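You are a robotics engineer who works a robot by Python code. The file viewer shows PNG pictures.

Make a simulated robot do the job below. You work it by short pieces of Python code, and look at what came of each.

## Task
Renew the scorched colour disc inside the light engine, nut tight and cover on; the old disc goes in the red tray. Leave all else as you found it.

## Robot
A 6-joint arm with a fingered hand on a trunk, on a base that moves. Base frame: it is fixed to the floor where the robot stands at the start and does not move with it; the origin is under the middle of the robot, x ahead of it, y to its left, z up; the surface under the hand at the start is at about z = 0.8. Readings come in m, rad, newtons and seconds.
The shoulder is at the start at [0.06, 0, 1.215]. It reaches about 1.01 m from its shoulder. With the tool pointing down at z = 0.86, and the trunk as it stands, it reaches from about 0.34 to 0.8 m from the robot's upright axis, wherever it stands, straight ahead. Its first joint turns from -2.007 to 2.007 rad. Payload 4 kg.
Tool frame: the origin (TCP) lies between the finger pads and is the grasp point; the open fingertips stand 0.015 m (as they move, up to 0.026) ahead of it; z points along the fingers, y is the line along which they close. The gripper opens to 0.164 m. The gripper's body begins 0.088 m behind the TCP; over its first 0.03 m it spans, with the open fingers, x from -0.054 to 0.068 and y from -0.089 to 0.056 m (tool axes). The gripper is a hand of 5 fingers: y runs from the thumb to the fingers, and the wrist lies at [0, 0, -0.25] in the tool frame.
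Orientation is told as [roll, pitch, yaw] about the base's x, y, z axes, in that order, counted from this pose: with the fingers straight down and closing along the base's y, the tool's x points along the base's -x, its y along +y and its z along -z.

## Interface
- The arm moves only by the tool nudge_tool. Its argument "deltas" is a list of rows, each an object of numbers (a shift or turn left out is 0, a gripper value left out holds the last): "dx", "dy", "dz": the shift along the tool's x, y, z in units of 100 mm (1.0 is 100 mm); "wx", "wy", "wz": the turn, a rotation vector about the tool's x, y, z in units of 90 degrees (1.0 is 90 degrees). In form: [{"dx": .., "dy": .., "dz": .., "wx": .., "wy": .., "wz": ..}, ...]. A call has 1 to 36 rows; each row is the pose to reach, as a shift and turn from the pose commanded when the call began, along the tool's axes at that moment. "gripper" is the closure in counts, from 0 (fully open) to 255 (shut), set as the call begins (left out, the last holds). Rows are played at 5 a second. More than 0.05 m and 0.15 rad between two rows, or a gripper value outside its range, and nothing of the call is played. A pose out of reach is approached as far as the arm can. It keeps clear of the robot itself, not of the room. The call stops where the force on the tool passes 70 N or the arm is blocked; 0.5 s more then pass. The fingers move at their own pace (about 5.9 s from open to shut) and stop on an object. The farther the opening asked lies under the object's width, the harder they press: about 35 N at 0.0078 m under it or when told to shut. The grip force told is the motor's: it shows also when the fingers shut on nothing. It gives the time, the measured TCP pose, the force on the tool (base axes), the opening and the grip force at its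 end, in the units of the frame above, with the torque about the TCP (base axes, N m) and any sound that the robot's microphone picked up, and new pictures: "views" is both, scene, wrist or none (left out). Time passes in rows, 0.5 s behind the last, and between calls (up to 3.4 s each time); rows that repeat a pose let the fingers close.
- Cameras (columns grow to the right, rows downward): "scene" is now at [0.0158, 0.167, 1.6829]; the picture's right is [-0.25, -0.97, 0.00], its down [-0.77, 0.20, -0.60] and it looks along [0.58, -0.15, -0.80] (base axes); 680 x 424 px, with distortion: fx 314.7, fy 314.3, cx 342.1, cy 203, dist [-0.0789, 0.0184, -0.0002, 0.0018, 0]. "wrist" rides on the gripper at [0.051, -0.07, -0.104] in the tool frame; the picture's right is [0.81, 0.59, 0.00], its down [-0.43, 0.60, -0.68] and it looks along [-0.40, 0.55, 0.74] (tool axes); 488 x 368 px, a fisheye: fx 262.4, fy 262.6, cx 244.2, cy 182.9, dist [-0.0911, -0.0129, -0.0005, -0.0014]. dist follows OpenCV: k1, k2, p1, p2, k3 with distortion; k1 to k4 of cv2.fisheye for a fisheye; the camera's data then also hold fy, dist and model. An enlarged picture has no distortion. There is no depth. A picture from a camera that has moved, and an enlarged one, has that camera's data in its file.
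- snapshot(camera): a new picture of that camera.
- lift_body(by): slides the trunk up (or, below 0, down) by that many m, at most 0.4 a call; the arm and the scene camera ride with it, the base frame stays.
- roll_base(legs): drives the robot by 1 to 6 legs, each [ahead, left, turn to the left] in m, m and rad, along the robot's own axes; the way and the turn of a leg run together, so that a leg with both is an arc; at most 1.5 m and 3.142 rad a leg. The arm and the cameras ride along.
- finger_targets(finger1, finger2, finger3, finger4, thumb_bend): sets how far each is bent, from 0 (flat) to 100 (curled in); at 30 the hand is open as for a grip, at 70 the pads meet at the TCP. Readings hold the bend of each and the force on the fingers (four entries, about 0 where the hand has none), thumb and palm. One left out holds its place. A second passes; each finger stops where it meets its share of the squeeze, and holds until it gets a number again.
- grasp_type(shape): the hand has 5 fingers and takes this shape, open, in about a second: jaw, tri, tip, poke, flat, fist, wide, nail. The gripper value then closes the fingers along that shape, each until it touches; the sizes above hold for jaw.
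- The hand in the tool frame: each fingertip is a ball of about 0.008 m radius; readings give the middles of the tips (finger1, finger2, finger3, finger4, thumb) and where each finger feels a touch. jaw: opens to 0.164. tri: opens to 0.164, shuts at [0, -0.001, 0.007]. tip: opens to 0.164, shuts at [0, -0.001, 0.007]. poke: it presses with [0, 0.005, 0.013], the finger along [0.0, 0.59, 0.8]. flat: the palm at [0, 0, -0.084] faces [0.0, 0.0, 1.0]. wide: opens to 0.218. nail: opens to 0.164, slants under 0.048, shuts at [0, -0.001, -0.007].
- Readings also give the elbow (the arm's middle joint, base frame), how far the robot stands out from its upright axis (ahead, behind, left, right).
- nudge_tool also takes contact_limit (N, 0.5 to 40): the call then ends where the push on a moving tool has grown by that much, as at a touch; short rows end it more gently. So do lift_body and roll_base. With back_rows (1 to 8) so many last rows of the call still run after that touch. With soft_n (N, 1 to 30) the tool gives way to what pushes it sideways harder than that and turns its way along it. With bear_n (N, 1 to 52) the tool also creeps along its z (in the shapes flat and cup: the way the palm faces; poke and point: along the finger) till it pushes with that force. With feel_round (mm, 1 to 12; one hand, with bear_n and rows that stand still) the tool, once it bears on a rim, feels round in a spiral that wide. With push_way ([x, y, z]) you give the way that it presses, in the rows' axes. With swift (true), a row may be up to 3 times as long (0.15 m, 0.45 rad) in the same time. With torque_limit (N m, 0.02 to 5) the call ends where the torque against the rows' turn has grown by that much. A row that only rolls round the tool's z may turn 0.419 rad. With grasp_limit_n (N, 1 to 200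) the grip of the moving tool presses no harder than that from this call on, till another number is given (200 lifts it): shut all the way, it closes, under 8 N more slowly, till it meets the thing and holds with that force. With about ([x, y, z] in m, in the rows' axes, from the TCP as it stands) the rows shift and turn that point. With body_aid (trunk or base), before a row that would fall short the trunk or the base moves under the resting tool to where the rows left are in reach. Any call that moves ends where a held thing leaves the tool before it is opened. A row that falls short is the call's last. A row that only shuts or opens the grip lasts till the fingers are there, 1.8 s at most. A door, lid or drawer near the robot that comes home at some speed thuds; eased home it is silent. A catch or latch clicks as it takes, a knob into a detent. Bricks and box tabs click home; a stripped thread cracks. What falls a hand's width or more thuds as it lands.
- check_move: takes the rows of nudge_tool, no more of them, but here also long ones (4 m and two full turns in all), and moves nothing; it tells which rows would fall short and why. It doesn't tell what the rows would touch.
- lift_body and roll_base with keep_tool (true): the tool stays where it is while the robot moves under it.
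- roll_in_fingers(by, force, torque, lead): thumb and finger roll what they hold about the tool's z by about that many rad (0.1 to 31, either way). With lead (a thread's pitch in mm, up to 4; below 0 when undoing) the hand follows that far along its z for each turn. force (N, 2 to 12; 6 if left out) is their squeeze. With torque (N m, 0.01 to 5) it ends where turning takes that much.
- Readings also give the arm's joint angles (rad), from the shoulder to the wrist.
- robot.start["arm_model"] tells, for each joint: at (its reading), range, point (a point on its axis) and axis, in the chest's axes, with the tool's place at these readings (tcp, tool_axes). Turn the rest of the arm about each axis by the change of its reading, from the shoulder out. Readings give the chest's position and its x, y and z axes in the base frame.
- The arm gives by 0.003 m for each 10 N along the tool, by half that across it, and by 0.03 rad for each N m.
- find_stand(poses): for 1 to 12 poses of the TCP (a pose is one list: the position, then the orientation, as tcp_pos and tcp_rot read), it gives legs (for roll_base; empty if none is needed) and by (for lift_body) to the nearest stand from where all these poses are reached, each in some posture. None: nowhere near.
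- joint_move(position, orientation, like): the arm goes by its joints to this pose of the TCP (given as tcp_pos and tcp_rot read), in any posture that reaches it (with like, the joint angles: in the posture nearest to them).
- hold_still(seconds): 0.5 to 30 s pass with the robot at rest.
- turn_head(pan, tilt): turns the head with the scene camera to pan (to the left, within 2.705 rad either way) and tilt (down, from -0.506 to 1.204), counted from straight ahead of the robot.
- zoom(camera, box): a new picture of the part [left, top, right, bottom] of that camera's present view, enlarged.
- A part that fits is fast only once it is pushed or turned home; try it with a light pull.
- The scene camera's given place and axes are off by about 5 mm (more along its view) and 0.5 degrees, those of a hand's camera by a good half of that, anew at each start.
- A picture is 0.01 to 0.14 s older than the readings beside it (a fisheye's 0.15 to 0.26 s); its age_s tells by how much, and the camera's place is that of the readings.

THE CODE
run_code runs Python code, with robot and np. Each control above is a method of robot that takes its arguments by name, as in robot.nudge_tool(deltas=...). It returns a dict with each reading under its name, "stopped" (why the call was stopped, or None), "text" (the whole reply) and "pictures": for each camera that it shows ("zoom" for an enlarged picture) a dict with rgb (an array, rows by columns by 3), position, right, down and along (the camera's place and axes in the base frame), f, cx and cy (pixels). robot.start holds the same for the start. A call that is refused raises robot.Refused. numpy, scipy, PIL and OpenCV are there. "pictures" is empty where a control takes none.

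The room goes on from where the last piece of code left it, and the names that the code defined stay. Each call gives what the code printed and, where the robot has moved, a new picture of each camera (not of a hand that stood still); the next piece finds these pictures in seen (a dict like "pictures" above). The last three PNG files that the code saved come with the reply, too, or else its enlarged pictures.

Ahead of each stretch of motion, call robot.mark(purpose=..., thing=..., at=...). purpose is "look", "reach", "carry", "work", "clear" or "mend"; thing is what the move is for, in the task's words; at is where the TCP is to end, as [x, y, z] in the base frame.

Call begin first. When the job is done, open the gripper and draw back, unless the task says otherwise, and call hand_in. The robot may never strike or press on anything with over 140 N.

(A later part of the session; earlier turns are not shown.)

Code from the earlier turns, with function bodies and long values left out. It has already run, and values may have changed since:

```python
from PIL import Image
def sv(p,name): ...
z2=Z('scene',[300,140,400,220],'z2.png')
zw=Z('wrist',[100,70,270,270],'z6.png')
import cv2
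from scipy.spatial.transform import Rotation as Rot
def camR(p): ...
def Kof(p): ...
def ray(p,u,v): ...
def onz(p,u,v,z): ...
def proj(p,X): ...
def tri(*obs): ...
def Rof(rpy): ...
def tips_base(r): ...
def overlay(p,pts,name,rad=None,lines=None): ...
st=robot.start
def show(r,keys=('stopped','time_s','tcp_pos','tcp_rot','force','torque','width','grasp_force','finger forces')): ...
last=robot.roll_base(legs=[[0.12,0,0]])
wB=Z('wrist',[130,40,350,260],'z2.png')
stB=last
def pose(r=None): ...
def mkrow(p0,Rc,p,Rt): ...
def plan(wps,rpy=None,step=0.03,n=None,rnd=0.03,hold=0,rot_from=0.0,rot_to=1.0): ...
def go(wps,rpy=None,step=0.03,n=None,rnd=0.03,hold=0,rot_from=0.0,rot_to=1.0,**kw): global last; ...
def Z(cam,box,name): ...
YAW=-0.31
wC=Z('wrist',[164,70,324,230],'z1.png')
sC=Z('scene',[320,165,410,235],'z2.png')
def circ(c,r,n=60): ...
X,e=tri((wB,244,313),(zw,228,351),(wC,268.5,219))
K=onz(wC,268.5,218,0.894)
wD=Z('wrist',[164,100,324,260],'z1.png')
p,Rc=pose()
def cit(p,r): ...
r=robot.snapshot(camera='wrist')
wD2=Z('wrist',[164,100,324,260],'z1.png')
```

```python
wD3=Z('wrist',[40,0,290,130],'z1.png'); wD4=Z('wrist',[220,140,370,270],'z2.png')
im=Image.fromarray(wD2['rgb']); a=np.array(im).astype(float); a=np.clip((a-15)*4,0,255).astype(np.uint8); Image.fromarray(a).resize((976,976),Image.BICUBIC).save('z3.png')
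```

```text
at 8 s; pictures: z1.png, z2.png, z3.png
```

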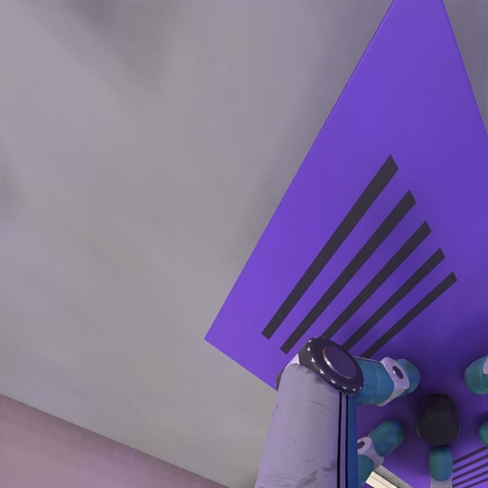

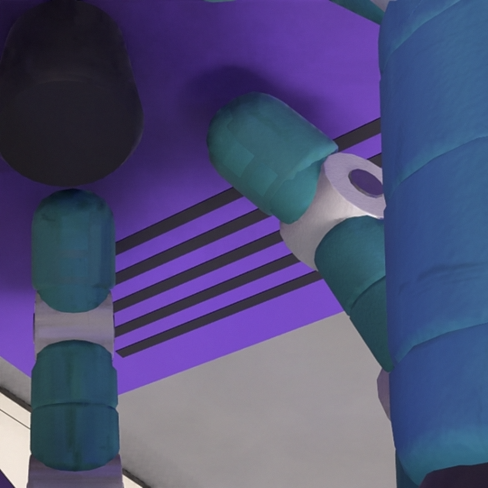

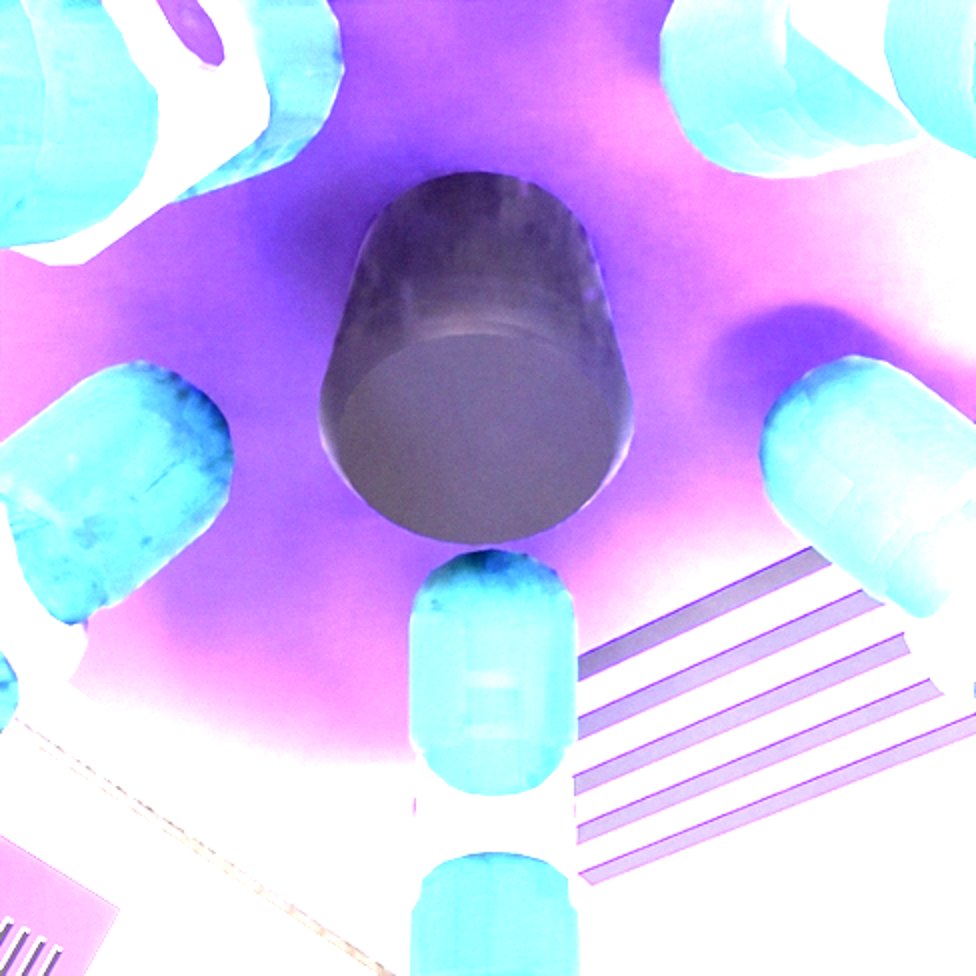

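```python
CT=np.array([0.0509,-0.0701,-0.104])
rt=np.array([0.809,0.5878,0]); al=np.array([-0.3982,0.548,0.7357]); al/=np.linalg.norm(al); rt-=al*(rt@al); rt/=np.linalg.norm(rt); dn=np.cross(al,rt)
CR=np.array([rt,dn,al]).T
def T(p):
    q=dict(p); q['position']=CT; q['right'],q['down'],q['along']=CR.T; return q
pairs=[((15,155),(wD3,205,339)),((279,105),(wD3,391,154)),((87,171),(wD3,261,334)),((303,191),(wD3,457,279)),((226,402),(wD2,296,442))]
A=np.array([onz(wB,*a,0.8738) for a,b in pairs])
for h in (0.018,0.02,0.022,0.024,0.026):
    B=np.array([onz(T(b[0]),b[1],b[2],h) for a,b in pairs])
    print(h,np.linalg.norm(B-B.mean(0))/np.linalg.norm(A-A.mean(0)), np.linalg.norm(B[0]-B[4])/np.linalg.norm(A[0]-A[4]),np.linalg.norm(B[1]-B[4])/np.linalg.norm(A[1]-A[4]))
    print('  knob foot near pt',onz(T(wD2),239.5,85.5,h))
for h in (-0.002,0,0.002,0.004):
    a,b=onz(T(wD2),239,166,h),onz(T(wD2),239,271.5,h); print(h,(a+b)/2,np.linalg.norm(a-b), np.linalg.norm(onz(T(wD2),160,208,h+.002)-onz(T(wD2),317,208,h+.002)))
```

```text
0.018 0.9864298015513703 0.9814656832712855 0.9893368077521074
  knob foot near pt [ 0.0092 -0.0143  0.018 ]
0.02 1.0026007819046716 0.9975552846363885 1.005555443944765
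  knob foot near pt [ 0.0085 -0.0134  0.02  ]
0.022 1.0187717622579726 1.0136448860014915 1.0217740801374224
  knob foot near pt [ 0.0078 -0.0125  0.022 ]
0.024 1.0349427426112738 1.0297344873665948 1.03799271633008
  knob foot near pt [ 0.0072 -0.0116  0.024 ]
0.026 1.051113722964575 1.0458240887316979 1.0542113525227375
  knob foot near pt [ 0.0065 -0.0107  0.026 ]
-0.002 [-0.0005 -0.001  -0.002 ] 0.025031544100297915 0.02867246542193086
0 [-0.0016  0.0004  0.    ] 0.025522358690499843 0.029223858987737224
0.002 [-0.0026  0.0017  0.002 ] 0.026013173280701758 0.02977525255354359
0.004 [-0.0036  0.0031  0.004 ] 0.026503987870903672 0.030326646119349966
at 8 s; pictures: none, as the robot has not moved
```

```python
def rel(rows,**kw):
    global last
    last=robot.nudge_tool(deltas=[dict(dx=r[0]*10,dy=r[1]*10,dz=r[2]*10,wz=(r[3]/(np.pi/2) if len(r)>3 else 0)) for r in rows],**kw); show(last)
    ex=[l for l in last['text'].split('\n') if l.split(':')[0] not in st]
    if ex: print(ex)
    return last
robot.mark(purpose='reach',thing='cover knob',at=[0.6823,-0.0305,0.891])
rel([(-0.002,0,0.002)]*7,gripper=255,grasp_limit_n=25)
print(last['fingertips'])
coverGrip=last
wE=Z('wrist',[164,100,324,260],'z1.png'); wE3=Z('wrist',[40,0,290,130],None); wEfull=robot.snapshot(camera='wrist')['pictures']['wrist']; sE=Z('scene',[312,175,412,245],'z2.png')
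```

```text
{'stopped': None, 'time_s': 10.8, 'tcp_pos': [0.6825, -0.0308, 0.8912], 'tcp_rot': [-0.001, 0.0, -0.31], 'force': [0.1, 0.1, 0.2], 'torque': [0.02, 0.01, -0.04], 'width': 0.0212, 'grasp_force': 24.8, 'finger forces': [21.0, 22.8, 22.5, 21.4, 23.7, 0.0]}
['mean force: [0.02, 0.2, 0.03]', 'touch: [[0.0122, -0.0039, 0.0055], [0.0072, 0.01, 0.0058], [-0.0068, 0.0104, 0.0056], [-0.0134, -0.0042, 0.0058], [-0.0005, -0.0137, 0.0059]]', "joints allow a turn about the tool's z of: [4.189, -1.571]"]
[[0.017, -0.0054, 0.006], [0.0096, 0.014, 0.0063], [-0.01, 0.0135, 0.0055], [-0.0172, -0.0052, 0.0058], [0.0002, -0.0183, 0.006]]
at 11 s; pictures: scene, wrist, z1.png, z2.png
```

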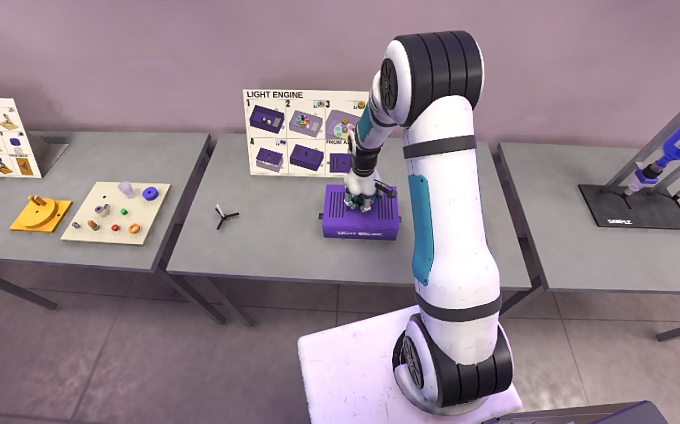

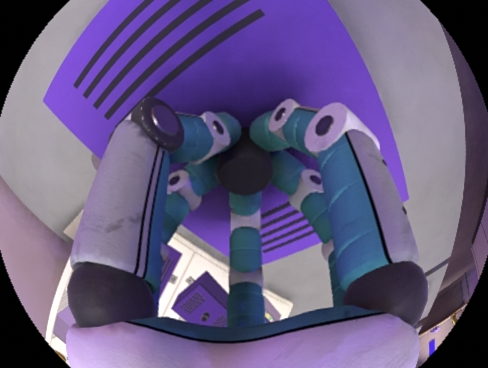

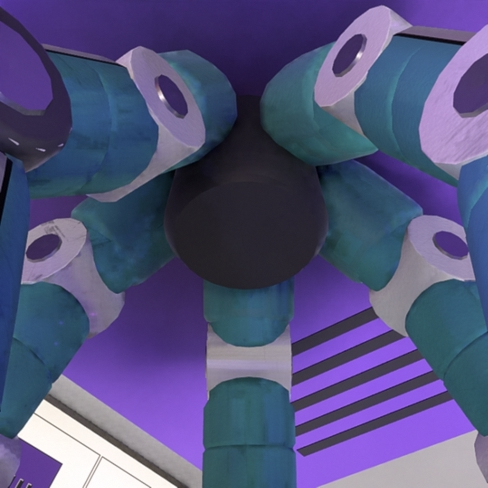

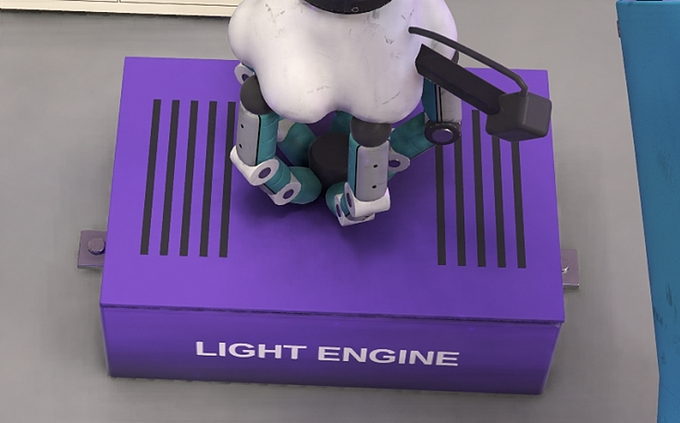

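```python
COVER_ON=np.array([0.6825,-0.0307,0.8913])
COVER_OFF=np.array([0.668,0.255,0.828])
robot.mark(purpose='carry',thing='cover',at=COVER_OFF.tolist())
rel([(0,0,-z) for z in (0.003,0.007,0.012,0.017,0.022,0.027,0.032)],contact_limit=25)
print(last['fingertips'])
s_=Z('scene',[305,165,415,245],'z2.png')
```

```text
{'stopped': None, 'time_s': 13.5, 'tcp_pos': [0.6823, -0.0306, 0.923], 'tcp_rot': [-0.001, 0.0, -0.31], 'force': [0.4, -0.7, -3.6], 'torque': [0.01, -0.01, 0.01], 'width': 0.0215, 'grasp_force': 25.2, 'finger forces': [21.6, 22.9, 22.8, 21.5, 24.1, 0.0]}
['touch: [[0.0121, -0.0036, 0.0058], [0.008, 0.0099, 0.0061], [-0.0068, 0.0101, 0.0063], [-0.0115, -0.0035, 0.0056], [0.0005, -0.0142, 0.0054]]', "joints allow a turn about the tool's z of: [4.189, -1.571]"]
[[0.017, -0.0054, 0.006], [0.0096, 0.014, 0.0063], [-0.01, 0.0135, 0.0055], [-0.0172, -0.0052, 0.0058], [0.0002, -0.0183, 0.006]]
at 13 s; pictures: scene, wrist, z2.png
```

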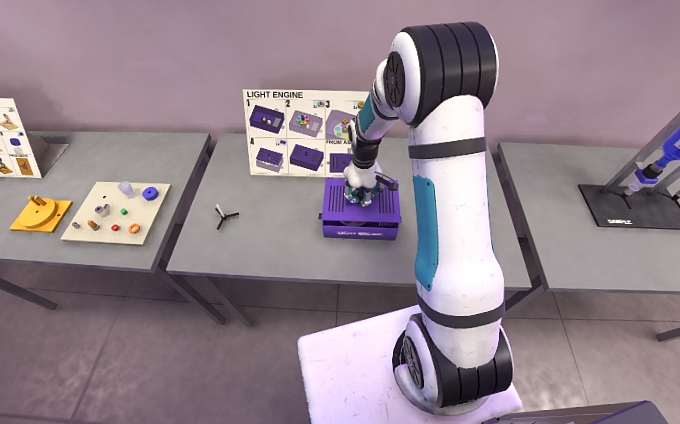

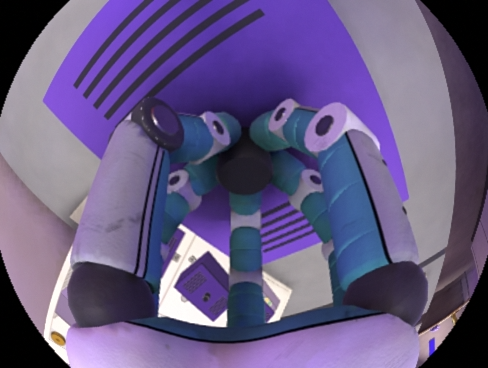

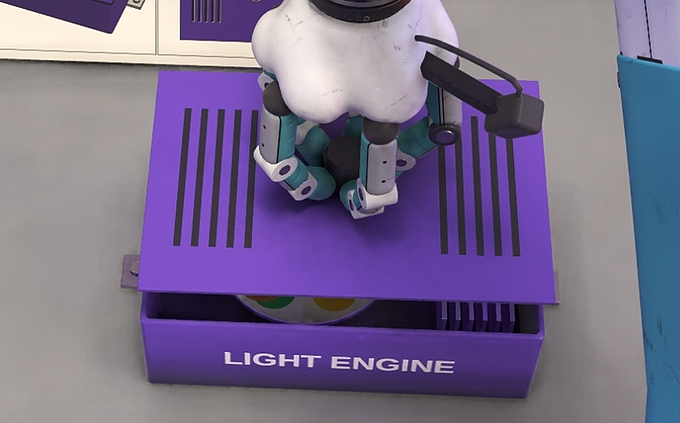

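```python
sT=Z('scene',[190,185,340,285],'z1.png')
en=np.array([np.cos(YAW),np.sin(YAW),0]); es=np.array([-np.sin(YAW),np.cos(YAW),0])
def rect(c,a,b): return [np.array(c)+i*a*en+j*b*es for i,j in [(1,1),(1,-1),(-1,-1),(-1,1),(1,1)]]
off=np.array([0.016,-0.011,0])
COVER_OFF=0.548*en+0.44*es+[0,0,0.828]; print(COVER_OFF)
overlay(sT,[],'z1.png',None,[rect([*COVER_OFF[:2],0.8]+off,0.08,0.115),rect([*COVER_ON[:2],0.8]+off,0.08,0.115)])
print(robot.check_move(deltas=plan([[0.68,-0.02,0.94],[COVER_OFF[0],COVER_OFF[1],0.94],[COVER_OFF[0],COVER_OFF[1],0.82]]))['text'])
```

```text
[0.6561 0.2519 0.828 ]
every row is in reach
fingertips at the last pose, as now bent (base frame): [[0.639, 0.252, 0.814], [0.652, 0.268, 0.814], [0.671, 0.262, 0.814], [0.671, 0.242, 0.814], [0.651, 0.235, 0.814]]
at 13 s; pictures: scene, wrist, z1.png
```

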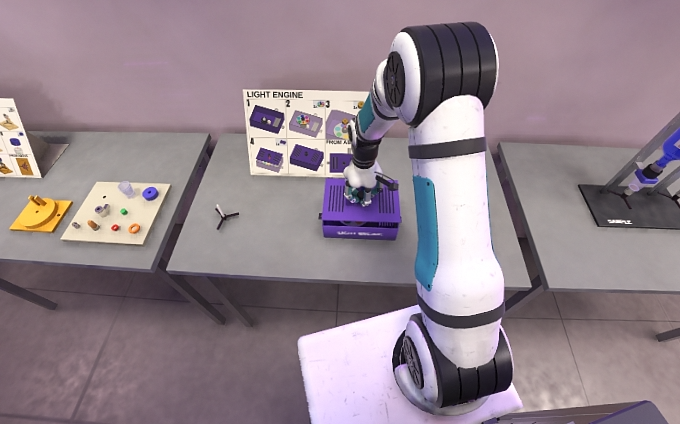

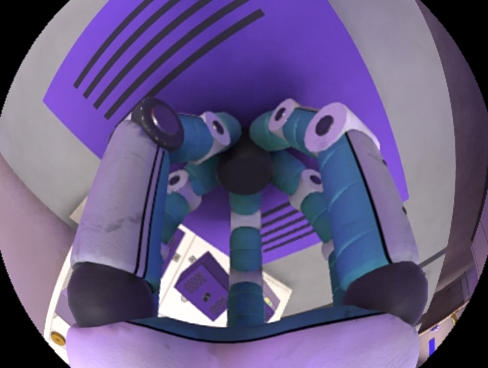

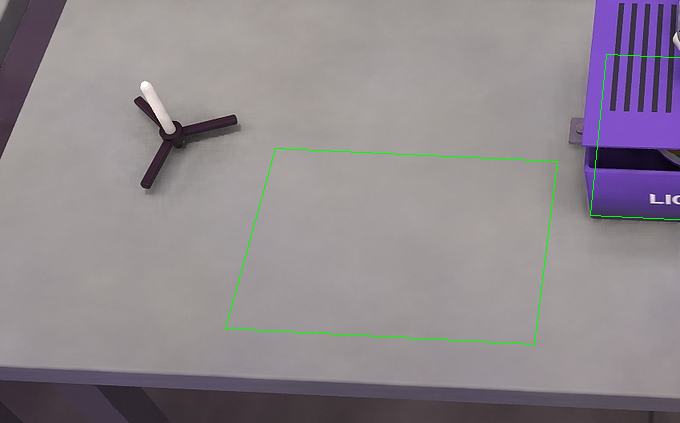

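```python
robot.mark(purpose='carry',thing='cover',at=COVER_OFF.tolist())
x,y=COVER_OFF[:2]
go([[0.6815,-0.02,0.942],[x,y,0.942],[x,y,0.85]],[0,0,YAW],step=0.04,rnd=0.04)
go([[x,y,0.815]],None,step=0.004,contact_limit=4)
print(last['fingertips'])
sF=Z('scene',[312,175,412,245],'z1.png'); sG=Z('scene',[410,160,520,275],'z2.png')
```

```text
{'stopped': None, 'time_s': 16.9, 'tcp_pos': [0.6577, 0.2525, 0.8494], 'tcp_rot': [-0.001, 0.0, -0.31], 'force': [0.3, 0.1, -2.8], 'torque': [-0.01, -0.01, 0.04], 'width': 0.0215, 'grasp_force': 25.0, 'finger forces': [21.4, 22.4, 22.8, 21.8, 24.0, 0.0]}
['touch: [[0.0117, -0.0033, 0.0065], [0.0071, 0.0107, 0.0055], [-0.0067, 0.0107, 0.0059], [-0.0122, -0.0037, 0.006], [0.0004, -0.0144, 0.0063]]', "joints allow a turn about the tool's z of: [3.665, -2.094]"]
{'stopped': "stopped in row 10: the force on the tool changed by as much as was asked; the commanded pose now lies on the row's line, as far along as the tool got", 'time_s': 19.4, 'tcp_pos': [0.6557, 0.2532, 0.8263], 'tcp_rot': [-0.001, 0.0, -0.31], 'force': [0.3, 0.3, -2.6], 'torque': [0.07, 0.0, -0.02], 'width': 0.0213, 'grasp_force': 25.2, 'finger forces': [21.3, 22.6, 23.3, 23.2, 24.0, 0.0]}
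['touch: [[0.0116, -0.0038, 0.006], [0.0069, 0.0098, 0.0065], [-0.0071, 0.0098, 0.0053], [-0.0121, -0.0034, 0.0058], [-0.0006, -0.0143, 0.0064]]', "joints allow a turn about the tool's z of: [3.665, -2.094]", "stopped in row 10: the force on the tool changed by as much as was asked; the commanded pose now lies on the row's line, as far along as the tool got"]
[[0.017, -0.0054, 0.006], [0.0085, 0.0141, 0.0055], [-0.01, 0.0135, 0.0055], [-0.0172, -0.0052, 0.0058], [0.0002, -0.0183, 0.006]]
at 19 s; pictures: scene, wrist, z1.png, z2.png
```

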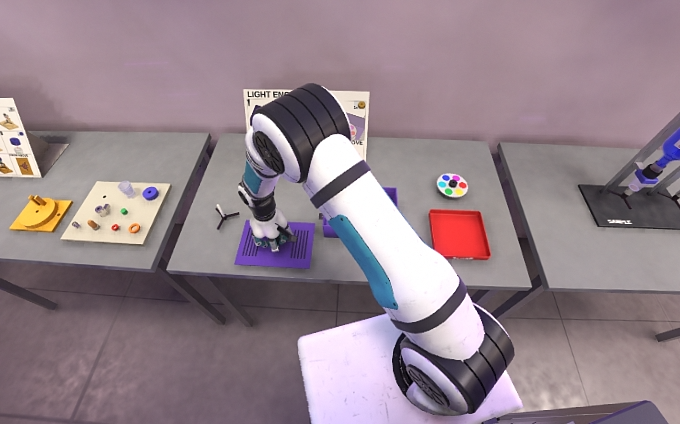

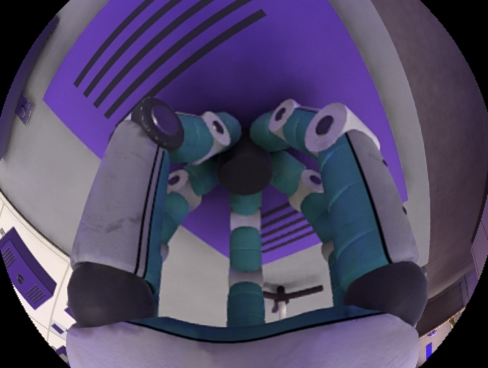

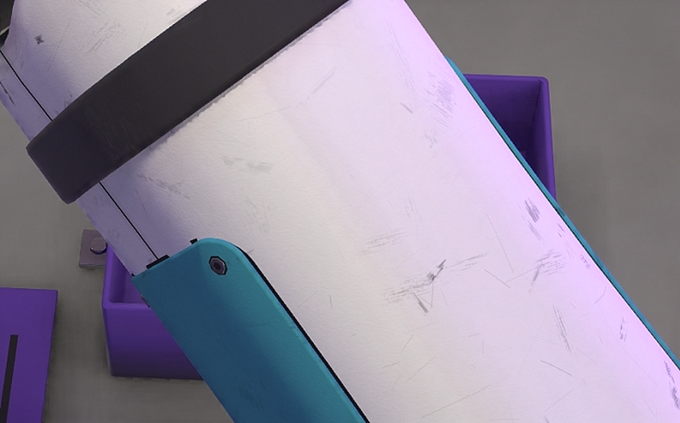

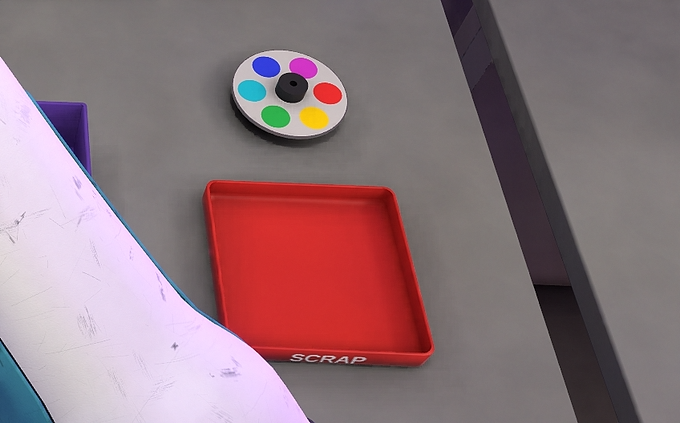

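```python
sDisc=Z('scene',[428,168,476,202],'z3.png')
COVER_OFF=np.array([0.6563,0.2527,0.826])
robot.mark(purpose='clear',thing='cover',at=[0.656,0.253,0.9])
rel([(0,0,0.0005)]*3,gripper=175)
wCovOff=Z('wrist',[164,100,324,260],None)
robot.mark(purpose='reach',thing='nut',at=[0.675,0.0,0.95])
go([[0.656,0.253,0.95],[0.675,0.0,0.95]],[0,0,YAW],step=0.04,rnd=0.07,gripper=60)
sH=Z('scene',[312,175,412,245],'z1.png'); wH=Z('wrist',[150,10,340,200],'z2.png')
```

```text
{'stopped': None, 'time_s': 21.1, 'tcp_pos': [0.6546, 0.2522, 0.827], 'tcp_rot': [-0.001, 0.0, -0.31], 'force': [-0.3, -0.2, -0.1], 'torque': [-0.05, -0.01, 0.04], 'width': 0.0518, 'grasp_force': 0.1, 'finger forces': [0.0, 0.0, 0.4, 0.0, 0.0, 0.0]}
['mean force: [-0.5, -0.28, -0.04]', "joints allow a turn about the tool's z of: [3.665, -2.094]"]
{'stopped': None, 'time_s': 24.1, 'tcp_pos': [0.6764, -0.001, 0.9474], 'tcp_rot': [0.003, -0.001, -0.311], 'force': [0.7, 0.6, -0.6], 'torque': [0.01, 0.01, -0.03], 'width': 0.1224, 'grasp_force': 0.1, 'finger forces': [0.1, 0.0, 0.0, 0.1, 0.0, 0.0]}
["joints allow a turn about the tool's z of: [4.189, -1.745]"]
at 24 s; pictures: scene, wrist, z3.png, z1.png, z2.png
```

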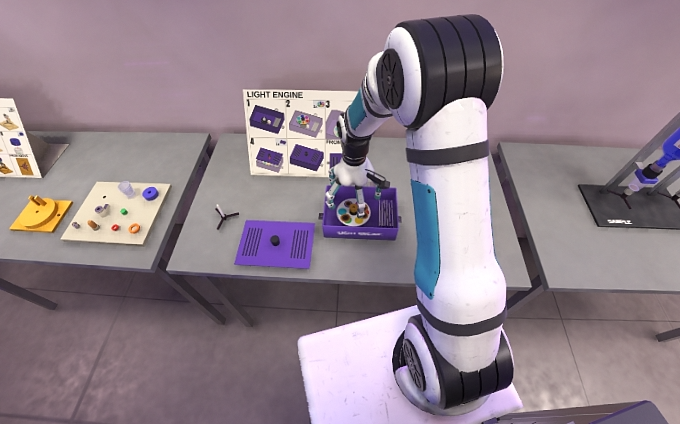

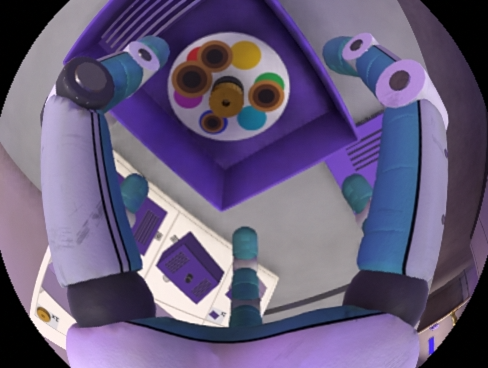

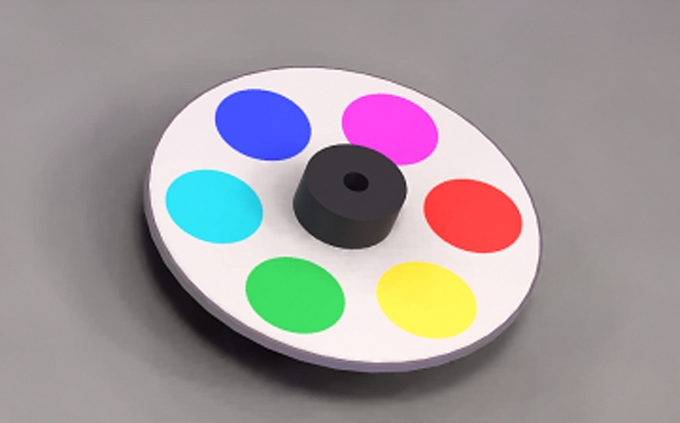

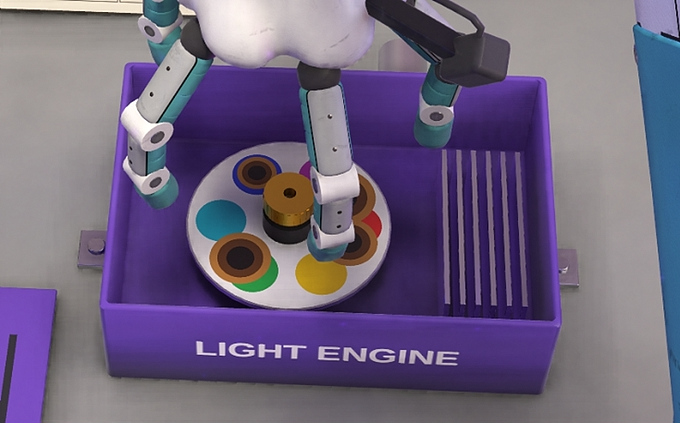

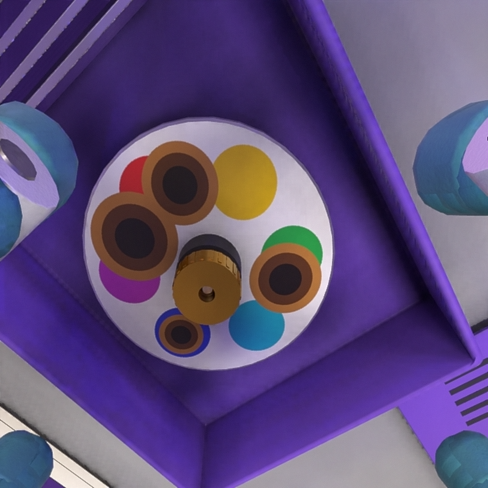

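```python
sH2=Z('scene',[333,198,373,224],'z1.png'); wH2=Z('wrist',[196,66,256,126],'z2.png'); wH3=Z('wrist',[60,0,380,230],'z3.png')
```

```text
at 24 s; pictures: z1.png, z2.png, z3.png
```

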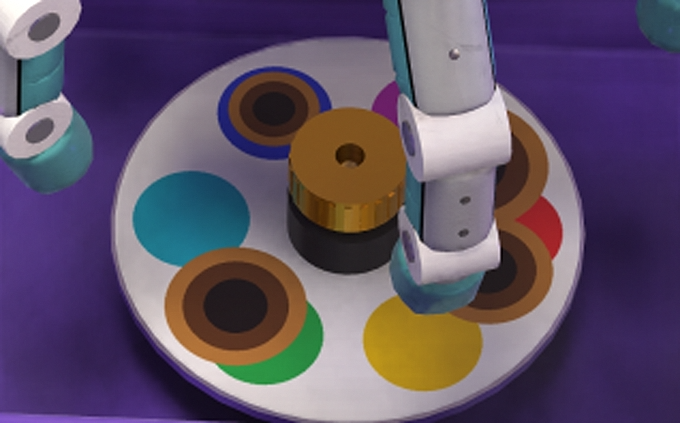

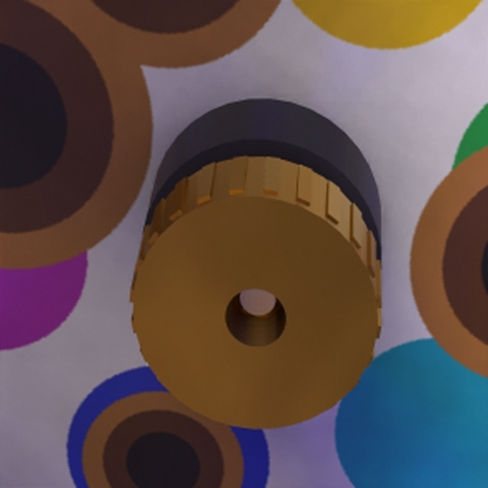

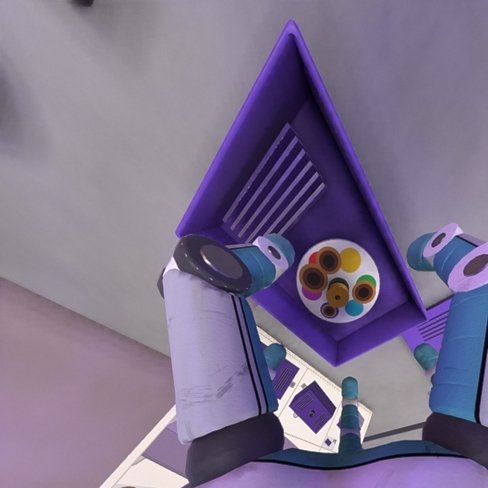

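```python
from scipy.optimize import least_squares
def B(p,t=None,Rc=None):
    t0,R0_=p['tcp']; t=t0 if t is None else np.array(t); Rc=R0_ if Rc is None else Rc
    q=dict(p); q['position']=(t+Rc@CT+np.array(p['position']))/2; q['right'],q['down'],q['along']=(Rc@CR).T; return q
def corr(p,x):
    q=dict(p); M=camR(p); q['position']=np.array(p['position'])+M@x[:3]; q['right'],q['down'],q['along']=(M@Rot.from_rotvec(x[3:6]).as_matrix()).T; return q
C=np.array([onz(B(wH3),*q,0.8695) for q in [(290,18),(174,233),(335,368),(428,316)]]); print(C,C.mean(0),np.linalg.norm(C-np.roll(C,1,0),axis=1))
def res(x):
    yaw=x[6]; n_=np.array([np.cos(yaw),np.sin(yaw),0]); s_=np.array([-np.sin(yaw),np.cos(yaw),0]); c=np.array([0.6825,-0.0307,0.873])
    P=[c+i*x[7]*n_+j*x[8]*s_ for i,j in [(1,1),(1,-1),(-1,-1),(-1,1)]]
    r=[(proj(corr(sE,x),P)-[(125,57),(547,71),(565,321),(100,303)]).ravel()/1.5]
    r.append((proj(corr(z2,x),[P[0],P[3]])-[(174,102),(149,291)]).ravel()/5)
    P2=[P[2]-[0,0,0.073],P[3]-[0,0,0.073]]
    r.append((proj(corr(sE,x),P2)-[(545,394),(107,376)]).ravel()/3)
    r+= [x[:3]/[0.005,0.005,0.01],x[3:6]/0.009,[(x[7]-0.08)/0.0007,(x[8]-0.115)/0.001,(x[6]+0.311)/0.003]]
    return np.concatenate(r)
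o=least_squares(res,[0,0,0,0,0,0,-0.31,0.08,0.115]); XS=o.x; print(XS,o.fun)
def Sx(p): return corr(p,XS)
N,e=tri((Sx(sH2),349,155),(B(wH2),255.5,317)); print('nut top',N,e)
print('spot',tri((Sx(sH2),274,107),(B(wH),181,333)),tri((Sx(sH2),235,305),(B(wH),285,279)))
print('nut dia',np.linalg.norm(onz(B(wH2),133,312,N[2])-onz(B(wH2),378,312,N[2])), 'hole',np.linalg.norm(onz(B(wH2),225,317,N[2])-onz(B(wH2),286,317,N[2])))
print('nut dia scene',2*np.linalg.norm(onz(Sx(sH2),289,155,N[2])-onz(Sx(sH2),349,155,N[2])))
```

```text
[[ 0.5686 -0.1192  0.8695]
 [ 0.7198 -0.1684  0.8695]
 [ 0.7917  0.0528  0.8695]
 [ 0.6361  0.0938  0.8695]] [ 0.6791 -0.0353  0.8695] [0.2234 0.159  0.2326 0.161 ]
[-0.0026  0.0041  0.0046 -0.0105 -0.004   0.0086 -0.3101  0.0799  0.1156] [ 0.1094 -0.133   0.282   0.0997 -0.5037  0.0787 -0.0843  0.1333  0.0227 -0.1154  0.1307 -0.2395 -0.0389 -0.0637  0.2939  0.1181 -0.5235  0.8243
  0.4584 -1.1685 -0.444   0.9564 -0.1443  0.6058  0.3051]
nut top [ 0.6899 -0.0101  0.8582] [0.0017, 0.0017]
spot (array([ 0.7276, -0.0029,  0.8291]), [0.0019, 0.0019]) (array([0.6735, 0.0212, 0.832 ]), [0.002, 0.002])
nut dia 0.028007886644780388 hole 0.006987473824858935
nut dia scene 0.027546390602564527
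at 24 s; pictures: none, as the robot has not moved
```

```python
robot.mark(purpose='reach',thing='nut',at=[0.6895,-0.009,0.859])
last=robot.grasp_type(shape='tip'); print(last['fingertips'],last['bend'],last['width'])
go([[0.6895,-0.009,0.925],[0.6895,-0.009,0.90]],[0,0,YAW],n=16,gripper=180)
print(last['fingertips'],last['bend'])
sI=Z('scene',[312,165,412,245],'z1.png'); wI=Z('wrist',[184,70,304,190],'z2.png')
```

```text
[[0.1116, -0.036, -0.0102], [0.0528, 0.0728, 0.0074], [-0.0529, 0.0723, 0.0067], [-0.1096, -0.0354, -0.0084], [-0.0004, -0.0902, 0.0071]] [0.0, 30.0, 30.0, 8.0, 30.0] 0.1632
{'stopped': None, 'time_s': 28.6, 'tcp_pos': [0.6878, -0.0094, 0.9011], 'tcp_rot': [0.003, -0.001, -0.311], 'force': [0.3, -0.2, -0.8], 'torque': [0.03, 0.0, 0.04], 'width': 0.0473, 'grasp_force': 0.1, 'finger forces': [0.0, 0.0, 0.1, 0.0, 0.0, 0.0]}
["joints allow a turn about the tool's z of: [4.189, -1.745]"]
[[0.1124, -0.0367, -0.0118], [0.0193, 0.0252, 0.0069], [-0.0193, 0.0257, 0.0071], [-0.1134, -0.0369, -0.0109], [0.0, -0.0326, 0.007]] [0.0, 58.0, 58.0, 0.0, 59.0]
at 29 s; pictures: scene, wrist, z1.png, z2.png
```

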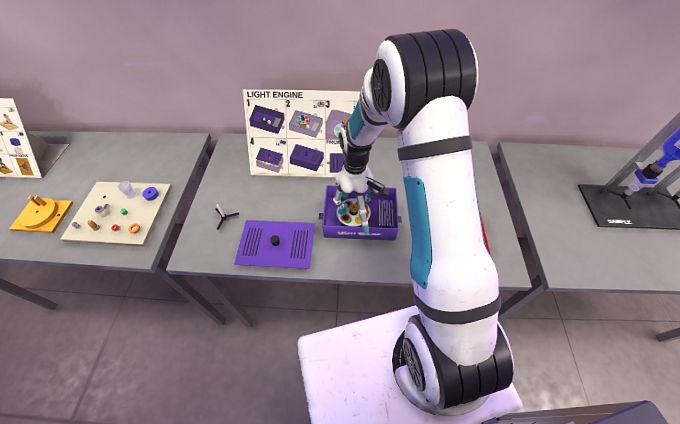

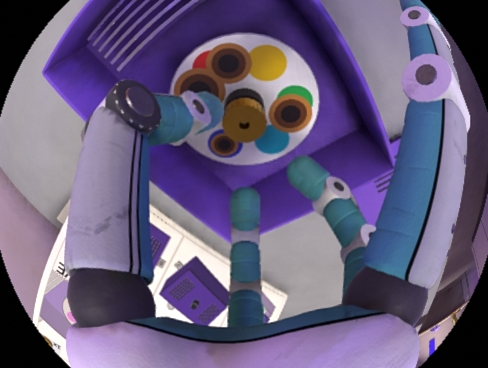

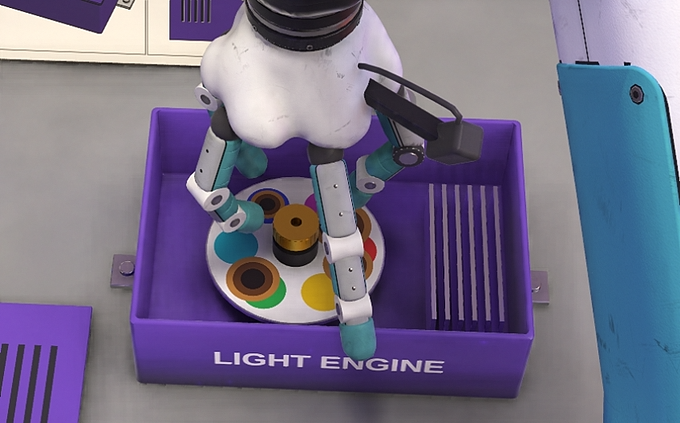

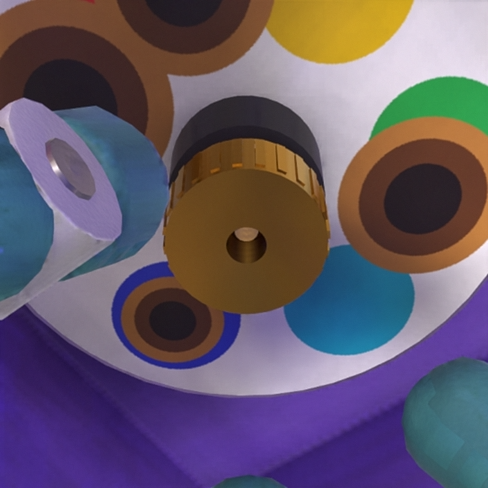

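```python
CT=np.array([0.0509,-0.0701,-0.104])-0.0005*rt
print(tri((Sx(sH2),349,155),(B(wI),246,245)), tri((Sx(sI),296,222),(B(wI),246,245)))
print('spot',tri((Sx(sH2),274,107),(B(wI),173,321)),tri((Sx(sH2),235,305),(B(wI),423,199)))
for h in (0.040,0.042,0.044,0.046):
    a,b=onz(T(wI),246,168,h),onz(T(wI),246,314,h); c=onz(T(wI),246,245,h)
    print(h,c,(a+b)/2,np.linalg.norm(a-b))
    def zat(u,v,xy):
        o,d=ray(T(wI),u,v); t=((xy[:2]-o[:2])@d[:2])/(d[:2]@d[:2]); return (o+t*d)[2]
    print('   nut bottom',zat(246,139,a)-h,'hub foot',zat(246,96,a)-h)
```

```text
(array([ 0.6893, -0.0097,  0.8589]), [0.0017, 0.0017]) (array([ 0.6889, -0.0099,  0.8593]), [0.0016, 0.0016])
spot (array([ 0.7269, -0.0022,  0.8308]), [0.0014, 0.0014]) (array([0.6726, 0.0216, 0.8333]), [0.002, 0.002])
0.04 [ 0.0019 -0.0032  0.04  ] [ 0.0019 -0.0031  0.04  ] 0.02786484125443543
   nut bottom 0.010806762150590128 hub foot 0.02907492431088541
0.042 [ 0.0012 -0.0022  0.042 ] [ 0.0012 -0.0022  0.042 ] 0.028251852909462565
   nut bottom 0.010956856058077204 hub foot 0.029478742673767856
0.044 [ 0.0006 -0.0013  0.044 ] [ 0.0005 -0.0013  0.044 ] 0.0286388645644897
   nut bottom 0.01110694996556423 hub foot 0.029882561036650282
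0.046 [-0.0001 -0.0004  0.046 ] [-0.0001 -0.0003  0.046 ] 0.029025876219516866
   nut bottom 0.011257043873051278 hub foot 0.030286379399532673
at 29 s; pictures: none, as the robot has not moved
```

```python
rel([(0.0007,-0.0012,0.006),(0.0014,-0.0024,0.015),(0.0014,-0.0024,0.025),(0.0014,-0.0024,0.034),(0.0014,-0.0024,0.0395)],contact_limit=4,gripper=192)
print(last['fingertips'],last['bend'])
sJ=Z('scene',[322,185,392,245],'z1.png'); wJ=Z('wrist',[184,105,304,225],'z2.png')
overlay(T(wJ),last['fingertips'],'z2.png',0.008,[circ([0,0,0.002],0.014),circ([0,0,0.002],0.0035)])
```

```text
{'stopped': None, 'time_s': 30.7, 'tcp_pos': [0.689, -0.0118, 0.8623], 'tcp_rot': [0.003, -0.001, -0.311], 'force': [-0.5, 0.9, 0.6], 'torque': [-0.01, 0.01, -0.01], 'width': 0.0395, 'grasp_force': 0.1, 'finger forces': [0.0, 0.0, 0.0, 0.1, 0.0, 0.1]}
["joints allow a turn about the tool's z of: [4.189, -1.745]"]
[[0.1124, -0.0367, -0.0118], [0.016, 0.0227, 0.0074], [-0.0157, 0.0232, 0.0056], [-0.1109, -0.0361, -0.0108], [0.0, -0.028, 0.0073]] [0.0, 60.0, 60.0, 0.0, 61.0]
at 31 s; pictures: scene, wrist, z1.png, z2.png
```

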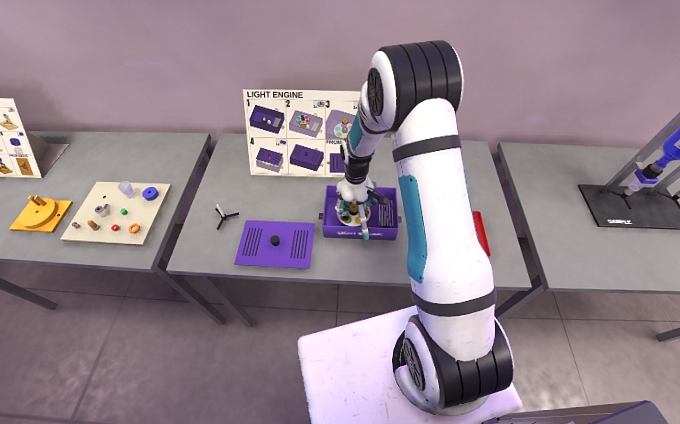

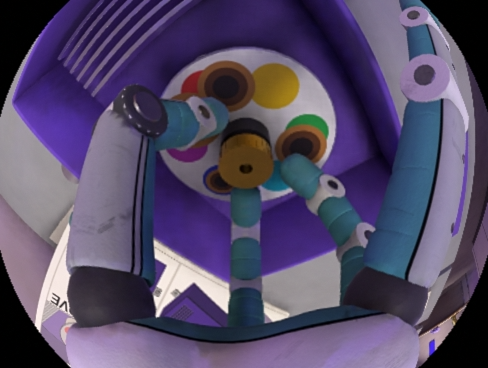

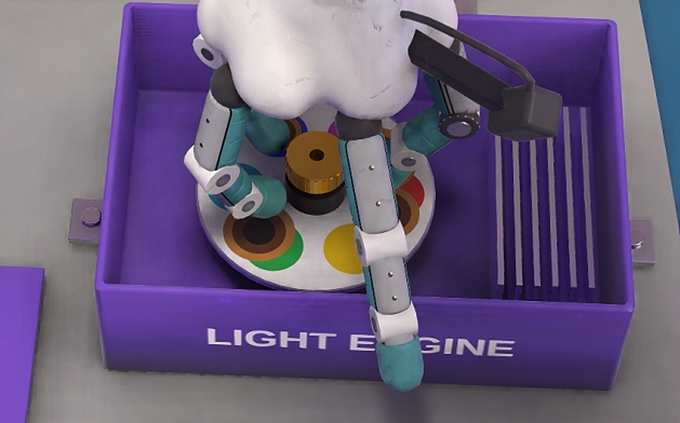

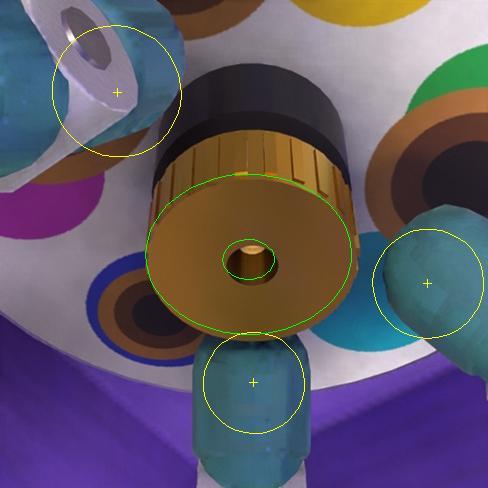

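```python
NUT_ON=np.array([0.6885,-0.0114,0.862])
robot.mark(purpose='work',thing='nut',at=[0.6885,-0.0114,0.865])
last=robot.roll_in_fingers(by=-6.28,force=8,lead=-1.0); print(last['text'])
sK=Z('scene',[333,198,373,224],'z1.png'); wK=Z('wrist',[184,105,304,225],'z2.png')
overlay(T(wK),last['fingertips'],'z2.png',0.008,[circ([0,0,0.002],0.014),circ([0,0,0.002],0.0035)])
```

```text
time_s: 65.8
tcp_pos: [0.6889, -0.0065, 0.8662]
tcp_rot: [-0.01, -0.006, 0.105]
force: [-0.6, 0.1, 0.8]
mean force: [0.55, 0.44, -0.13]
torque: [-0.03, -0.02, 0.02]
width: 0.0785
grasp_force: 0.0
shape: tip
bend: [0.0, 52.0, 51.0, 0.0, 50.0]
finger forces: [0.1, 0.0, 0.0, 0.0, 0.0, 0.0]
fingertips: [[0.112, -0.036, -0.0101], [0.0265, 0.037, 0.0062], [-0.0266, 0.0378, 0.0065], [-0.1114, -0.0352, -0.0112], [-0.0004, -0.0486, 0.0057]]
joint angles: [0.009, 0.749, 0.0, 1.873, -0.023, 0.51, -1.665]
elbow: [0.4504, 0.0001, 1.4495]
trunk travel left (down, up): [-0.743, 0.247]
robot x, y, heading: [0.1194, 0.0001, 0.003]
stands out: [0.695, 0.317, 0.308, 0.308]
chest position: [0.1232, 0.0015, 1.2149]
chest axes: [[1.0, 0.0, -0.0018], [0.0, 1.0, -0.0008], [0.0018, 0.0008, 1.0]]
head pan, tilt: [-0.257, 0.929]
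fingers rolled: -1.536
strokes: 4
stopped: it turns too hard, or the strokes slip, at about 1.71 N m
at 66 s; pictures: scene, wrist, z1.png, z2.png
```

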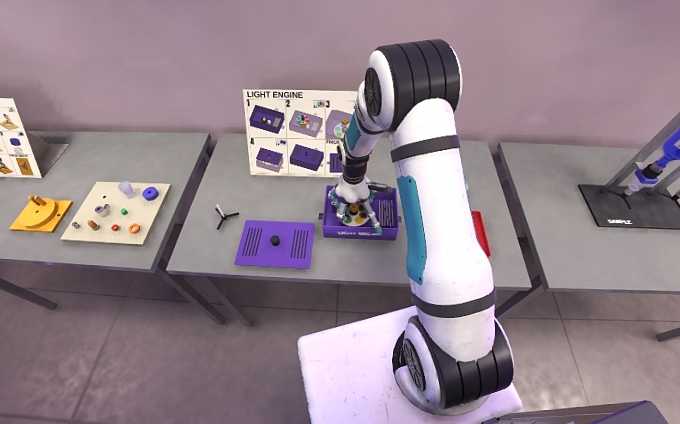

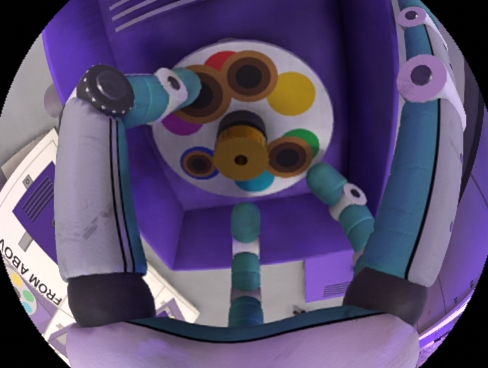

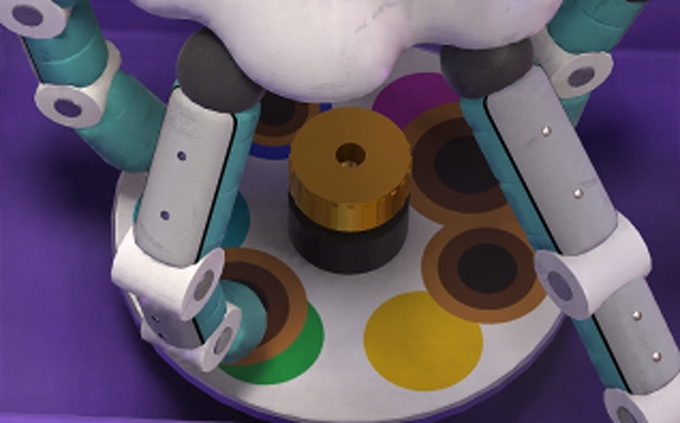

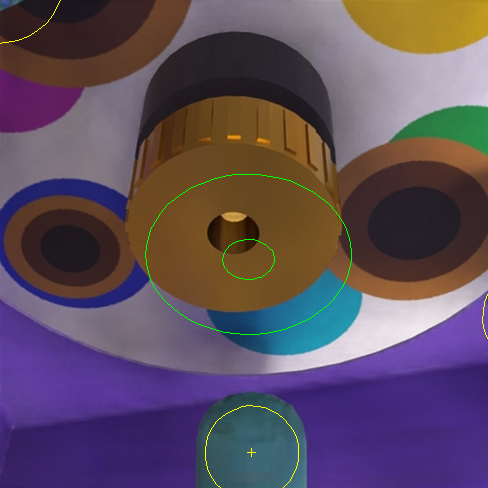

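```python
def shift(a,b,box):
    x0,y0,x1,y1=box; A=cv2.cvtColor(a['rgb'],cv2.COLOR_RGB2GRAY).astype(np.float32); Bm=cv2.cvtColor(b['rgb'],cv2.COLOR_RGB2GRAY).astype(np.float32)
    m=25; r=cv2.matchTemplate(Bm[max(0,y0-m):y1+m,max(0,x0-m):x1+m],A[y0:y1,x0:x1],cv2.TM_CCOEFF_NORMED); j,i=np.unravel_index(r.argmax(),r.shape)
    f=lambda l,c,h:(l-h)/(2*(l-2*c+h))
    try: return np.array([i+f(*r[j,i-1:i+2])-min(m,x0),j+f(*r[j-1:j+2,i])-min(m,y0),r.max()])
    except Exception: return np.array([i-m,j-m,r.max()])
print('nut',shift(sH2,sK,(325,135,375,175)),'disc',shift(sH2,sK,(350,330,490,400)))
robot.mark(purpose='mend',thing='nut',at=[0.6885,-0.0114,0.902])
go([[0.6885,-0.0114,0.902]],[0,0,0.05],step=0.015)
last=robot.grasp_type(shape='jaw'); show(last); print(last['fingertips'],last['joint angles'])
```

```text
nut [ 0.2197 -0.3328  0.9675] disc [-1.4857  0.7227  0.8089]
{'stopped': None, 'time_s': 67.1, 'tcp_pos': [0.6882, -0.0113, 0.9005], 'tcp_rot': [-0.01, -0.002, 0.051], 'force': [-0.1, 0.0, -0.8], 'torque': [-0.04, -0.02, 0.0], 'width': 0.0778, 'grasp_force': 0.0, 'finger forces': [0.1, 0.0, 0.0, 0.0, 0.1, 0.0]}
["joints allow a turn about the tool's z of: [4.538, -1.396]"]
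{'stopped': None, 'time_s': 68.0, 'tcp_pos': [0.6881, -0.0113, 0.9004], 'tcp_rot': [-0.01, -0.001, 0.051], 'force': [0.3, -0.6, -0.5], 'torque': [0.01, -0.02, -0.05], 'width': 0.1567, 'grasp_force': 0.0, 'finger forces': [0.1, 0.1, 0.0, 0.0, 0.0, 0.0]}
[[0.0865, -0.0277, 0.0056], [0.0524, 0.0725, 0.0075], [-0.0529, 0.072, 0.0078], [-0.0859, -0.0285, 0.0059], [0.0001, -0.0894, 0.007]] [0.021, 0.67, 0.0, 1.888, -0.012, 0.578, -1.632]
at 68 s; pictures: scene, wrist
```

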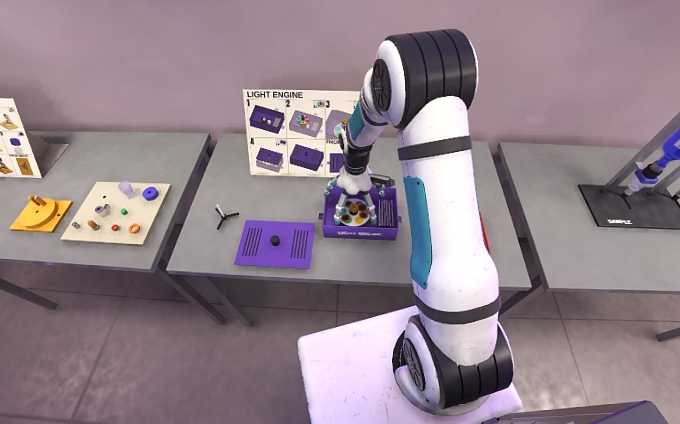

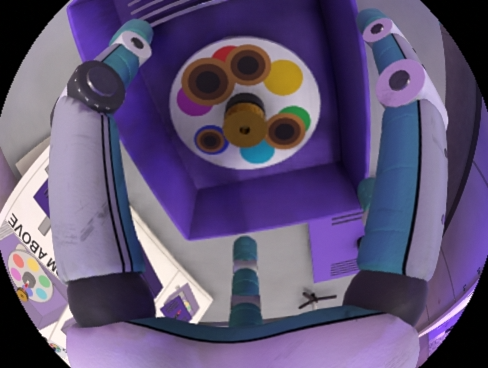

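```python
def rowR(p,Rm):
    w=Rot.from_matrix(Rm).as_rotvec()/(np.pi/2)
    return dict(dx=float(p[0]*10),dy=float(p[1]*10),dz=float(p[2]*10),wx=float(w[0]),wy=float(w[1]),wz=float(w[2]))
def Rz(a): return Rot.from_rotvec([0,0,a]).as_matrix()
def play(rows,**kw):
    global last
    last=robot.nudge_tool(deltas=rows,**kw); show(last)
    ex=[l for l in last['text'].split('\n') if l.split(':')[0] not in st]
    if ex: print(ex)
    return last
p0,Rc=pose(); Rfix=Rc.T@Rof([-0.002,0,0.051])
rows=[rowR([0,0,0],Rfix)]+[rowR([0,0,0],Rfix@Rz(a)) for a in np.linspace(0,4.35,16)[1:]]
print(robot.check_move(deltas=rows)['text'])
robot.mark(purpose='reach',thing='nut',at=NUT_ON.tolist())
play(rows,gripper=192); print(last['joint angles'])
wL=Z('wrist',[184,70,304,190],'z2.png'); sL=Z('scene',[322,175,392,235],'z1.png')
overlay(T(wL),last['fingertips'],'z2.png',0.008,[circ([0,0,0.040],0.014),circ([0,0,0.040],0.0035)])
```

```text
would fall short: row 12, 13, 14, 15, 16 (row 12: joint 6 at its end (1 is at the shoulder); short by 0.002 m and 1.676 rad; another posture of the arm reaches the last pose; with body_aid the robot looks for a place from which the rows are in reach)
fingertips at the last pose, as now bent (base frame): [[0.748, -0.08, 0.893], [0.642, -0.089, 0.892], [0.6, 0.008, 0.893], [0.679, 0.078, 0.894], [0.77, 0.024, 0.893]]
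{'stopped': None, 'time_s': 71.7, 'tcp_pos': [0.6868, -0.0123, 0.9013], 'tcp_rot': [-0.003, -0.003, 1.983], 'force': [-0.8, 0.1, -0.8], 'torque': [0.02, 0.0, 0.0], 'width': 0.0402, 'grasp_force': 0.0, 'finger forces': [0.0, 0.0, 0.0, 0.0, 0.1, 0.0]}
["joints allow a turn about the tool's z of: [0.175, -5.585]"]
[0.028, 0.668, 0.0, 1.887, 0.01, 0.583, 2.693]
at 72 s; pictures: scene, wrist, z1.png, z2.png
```

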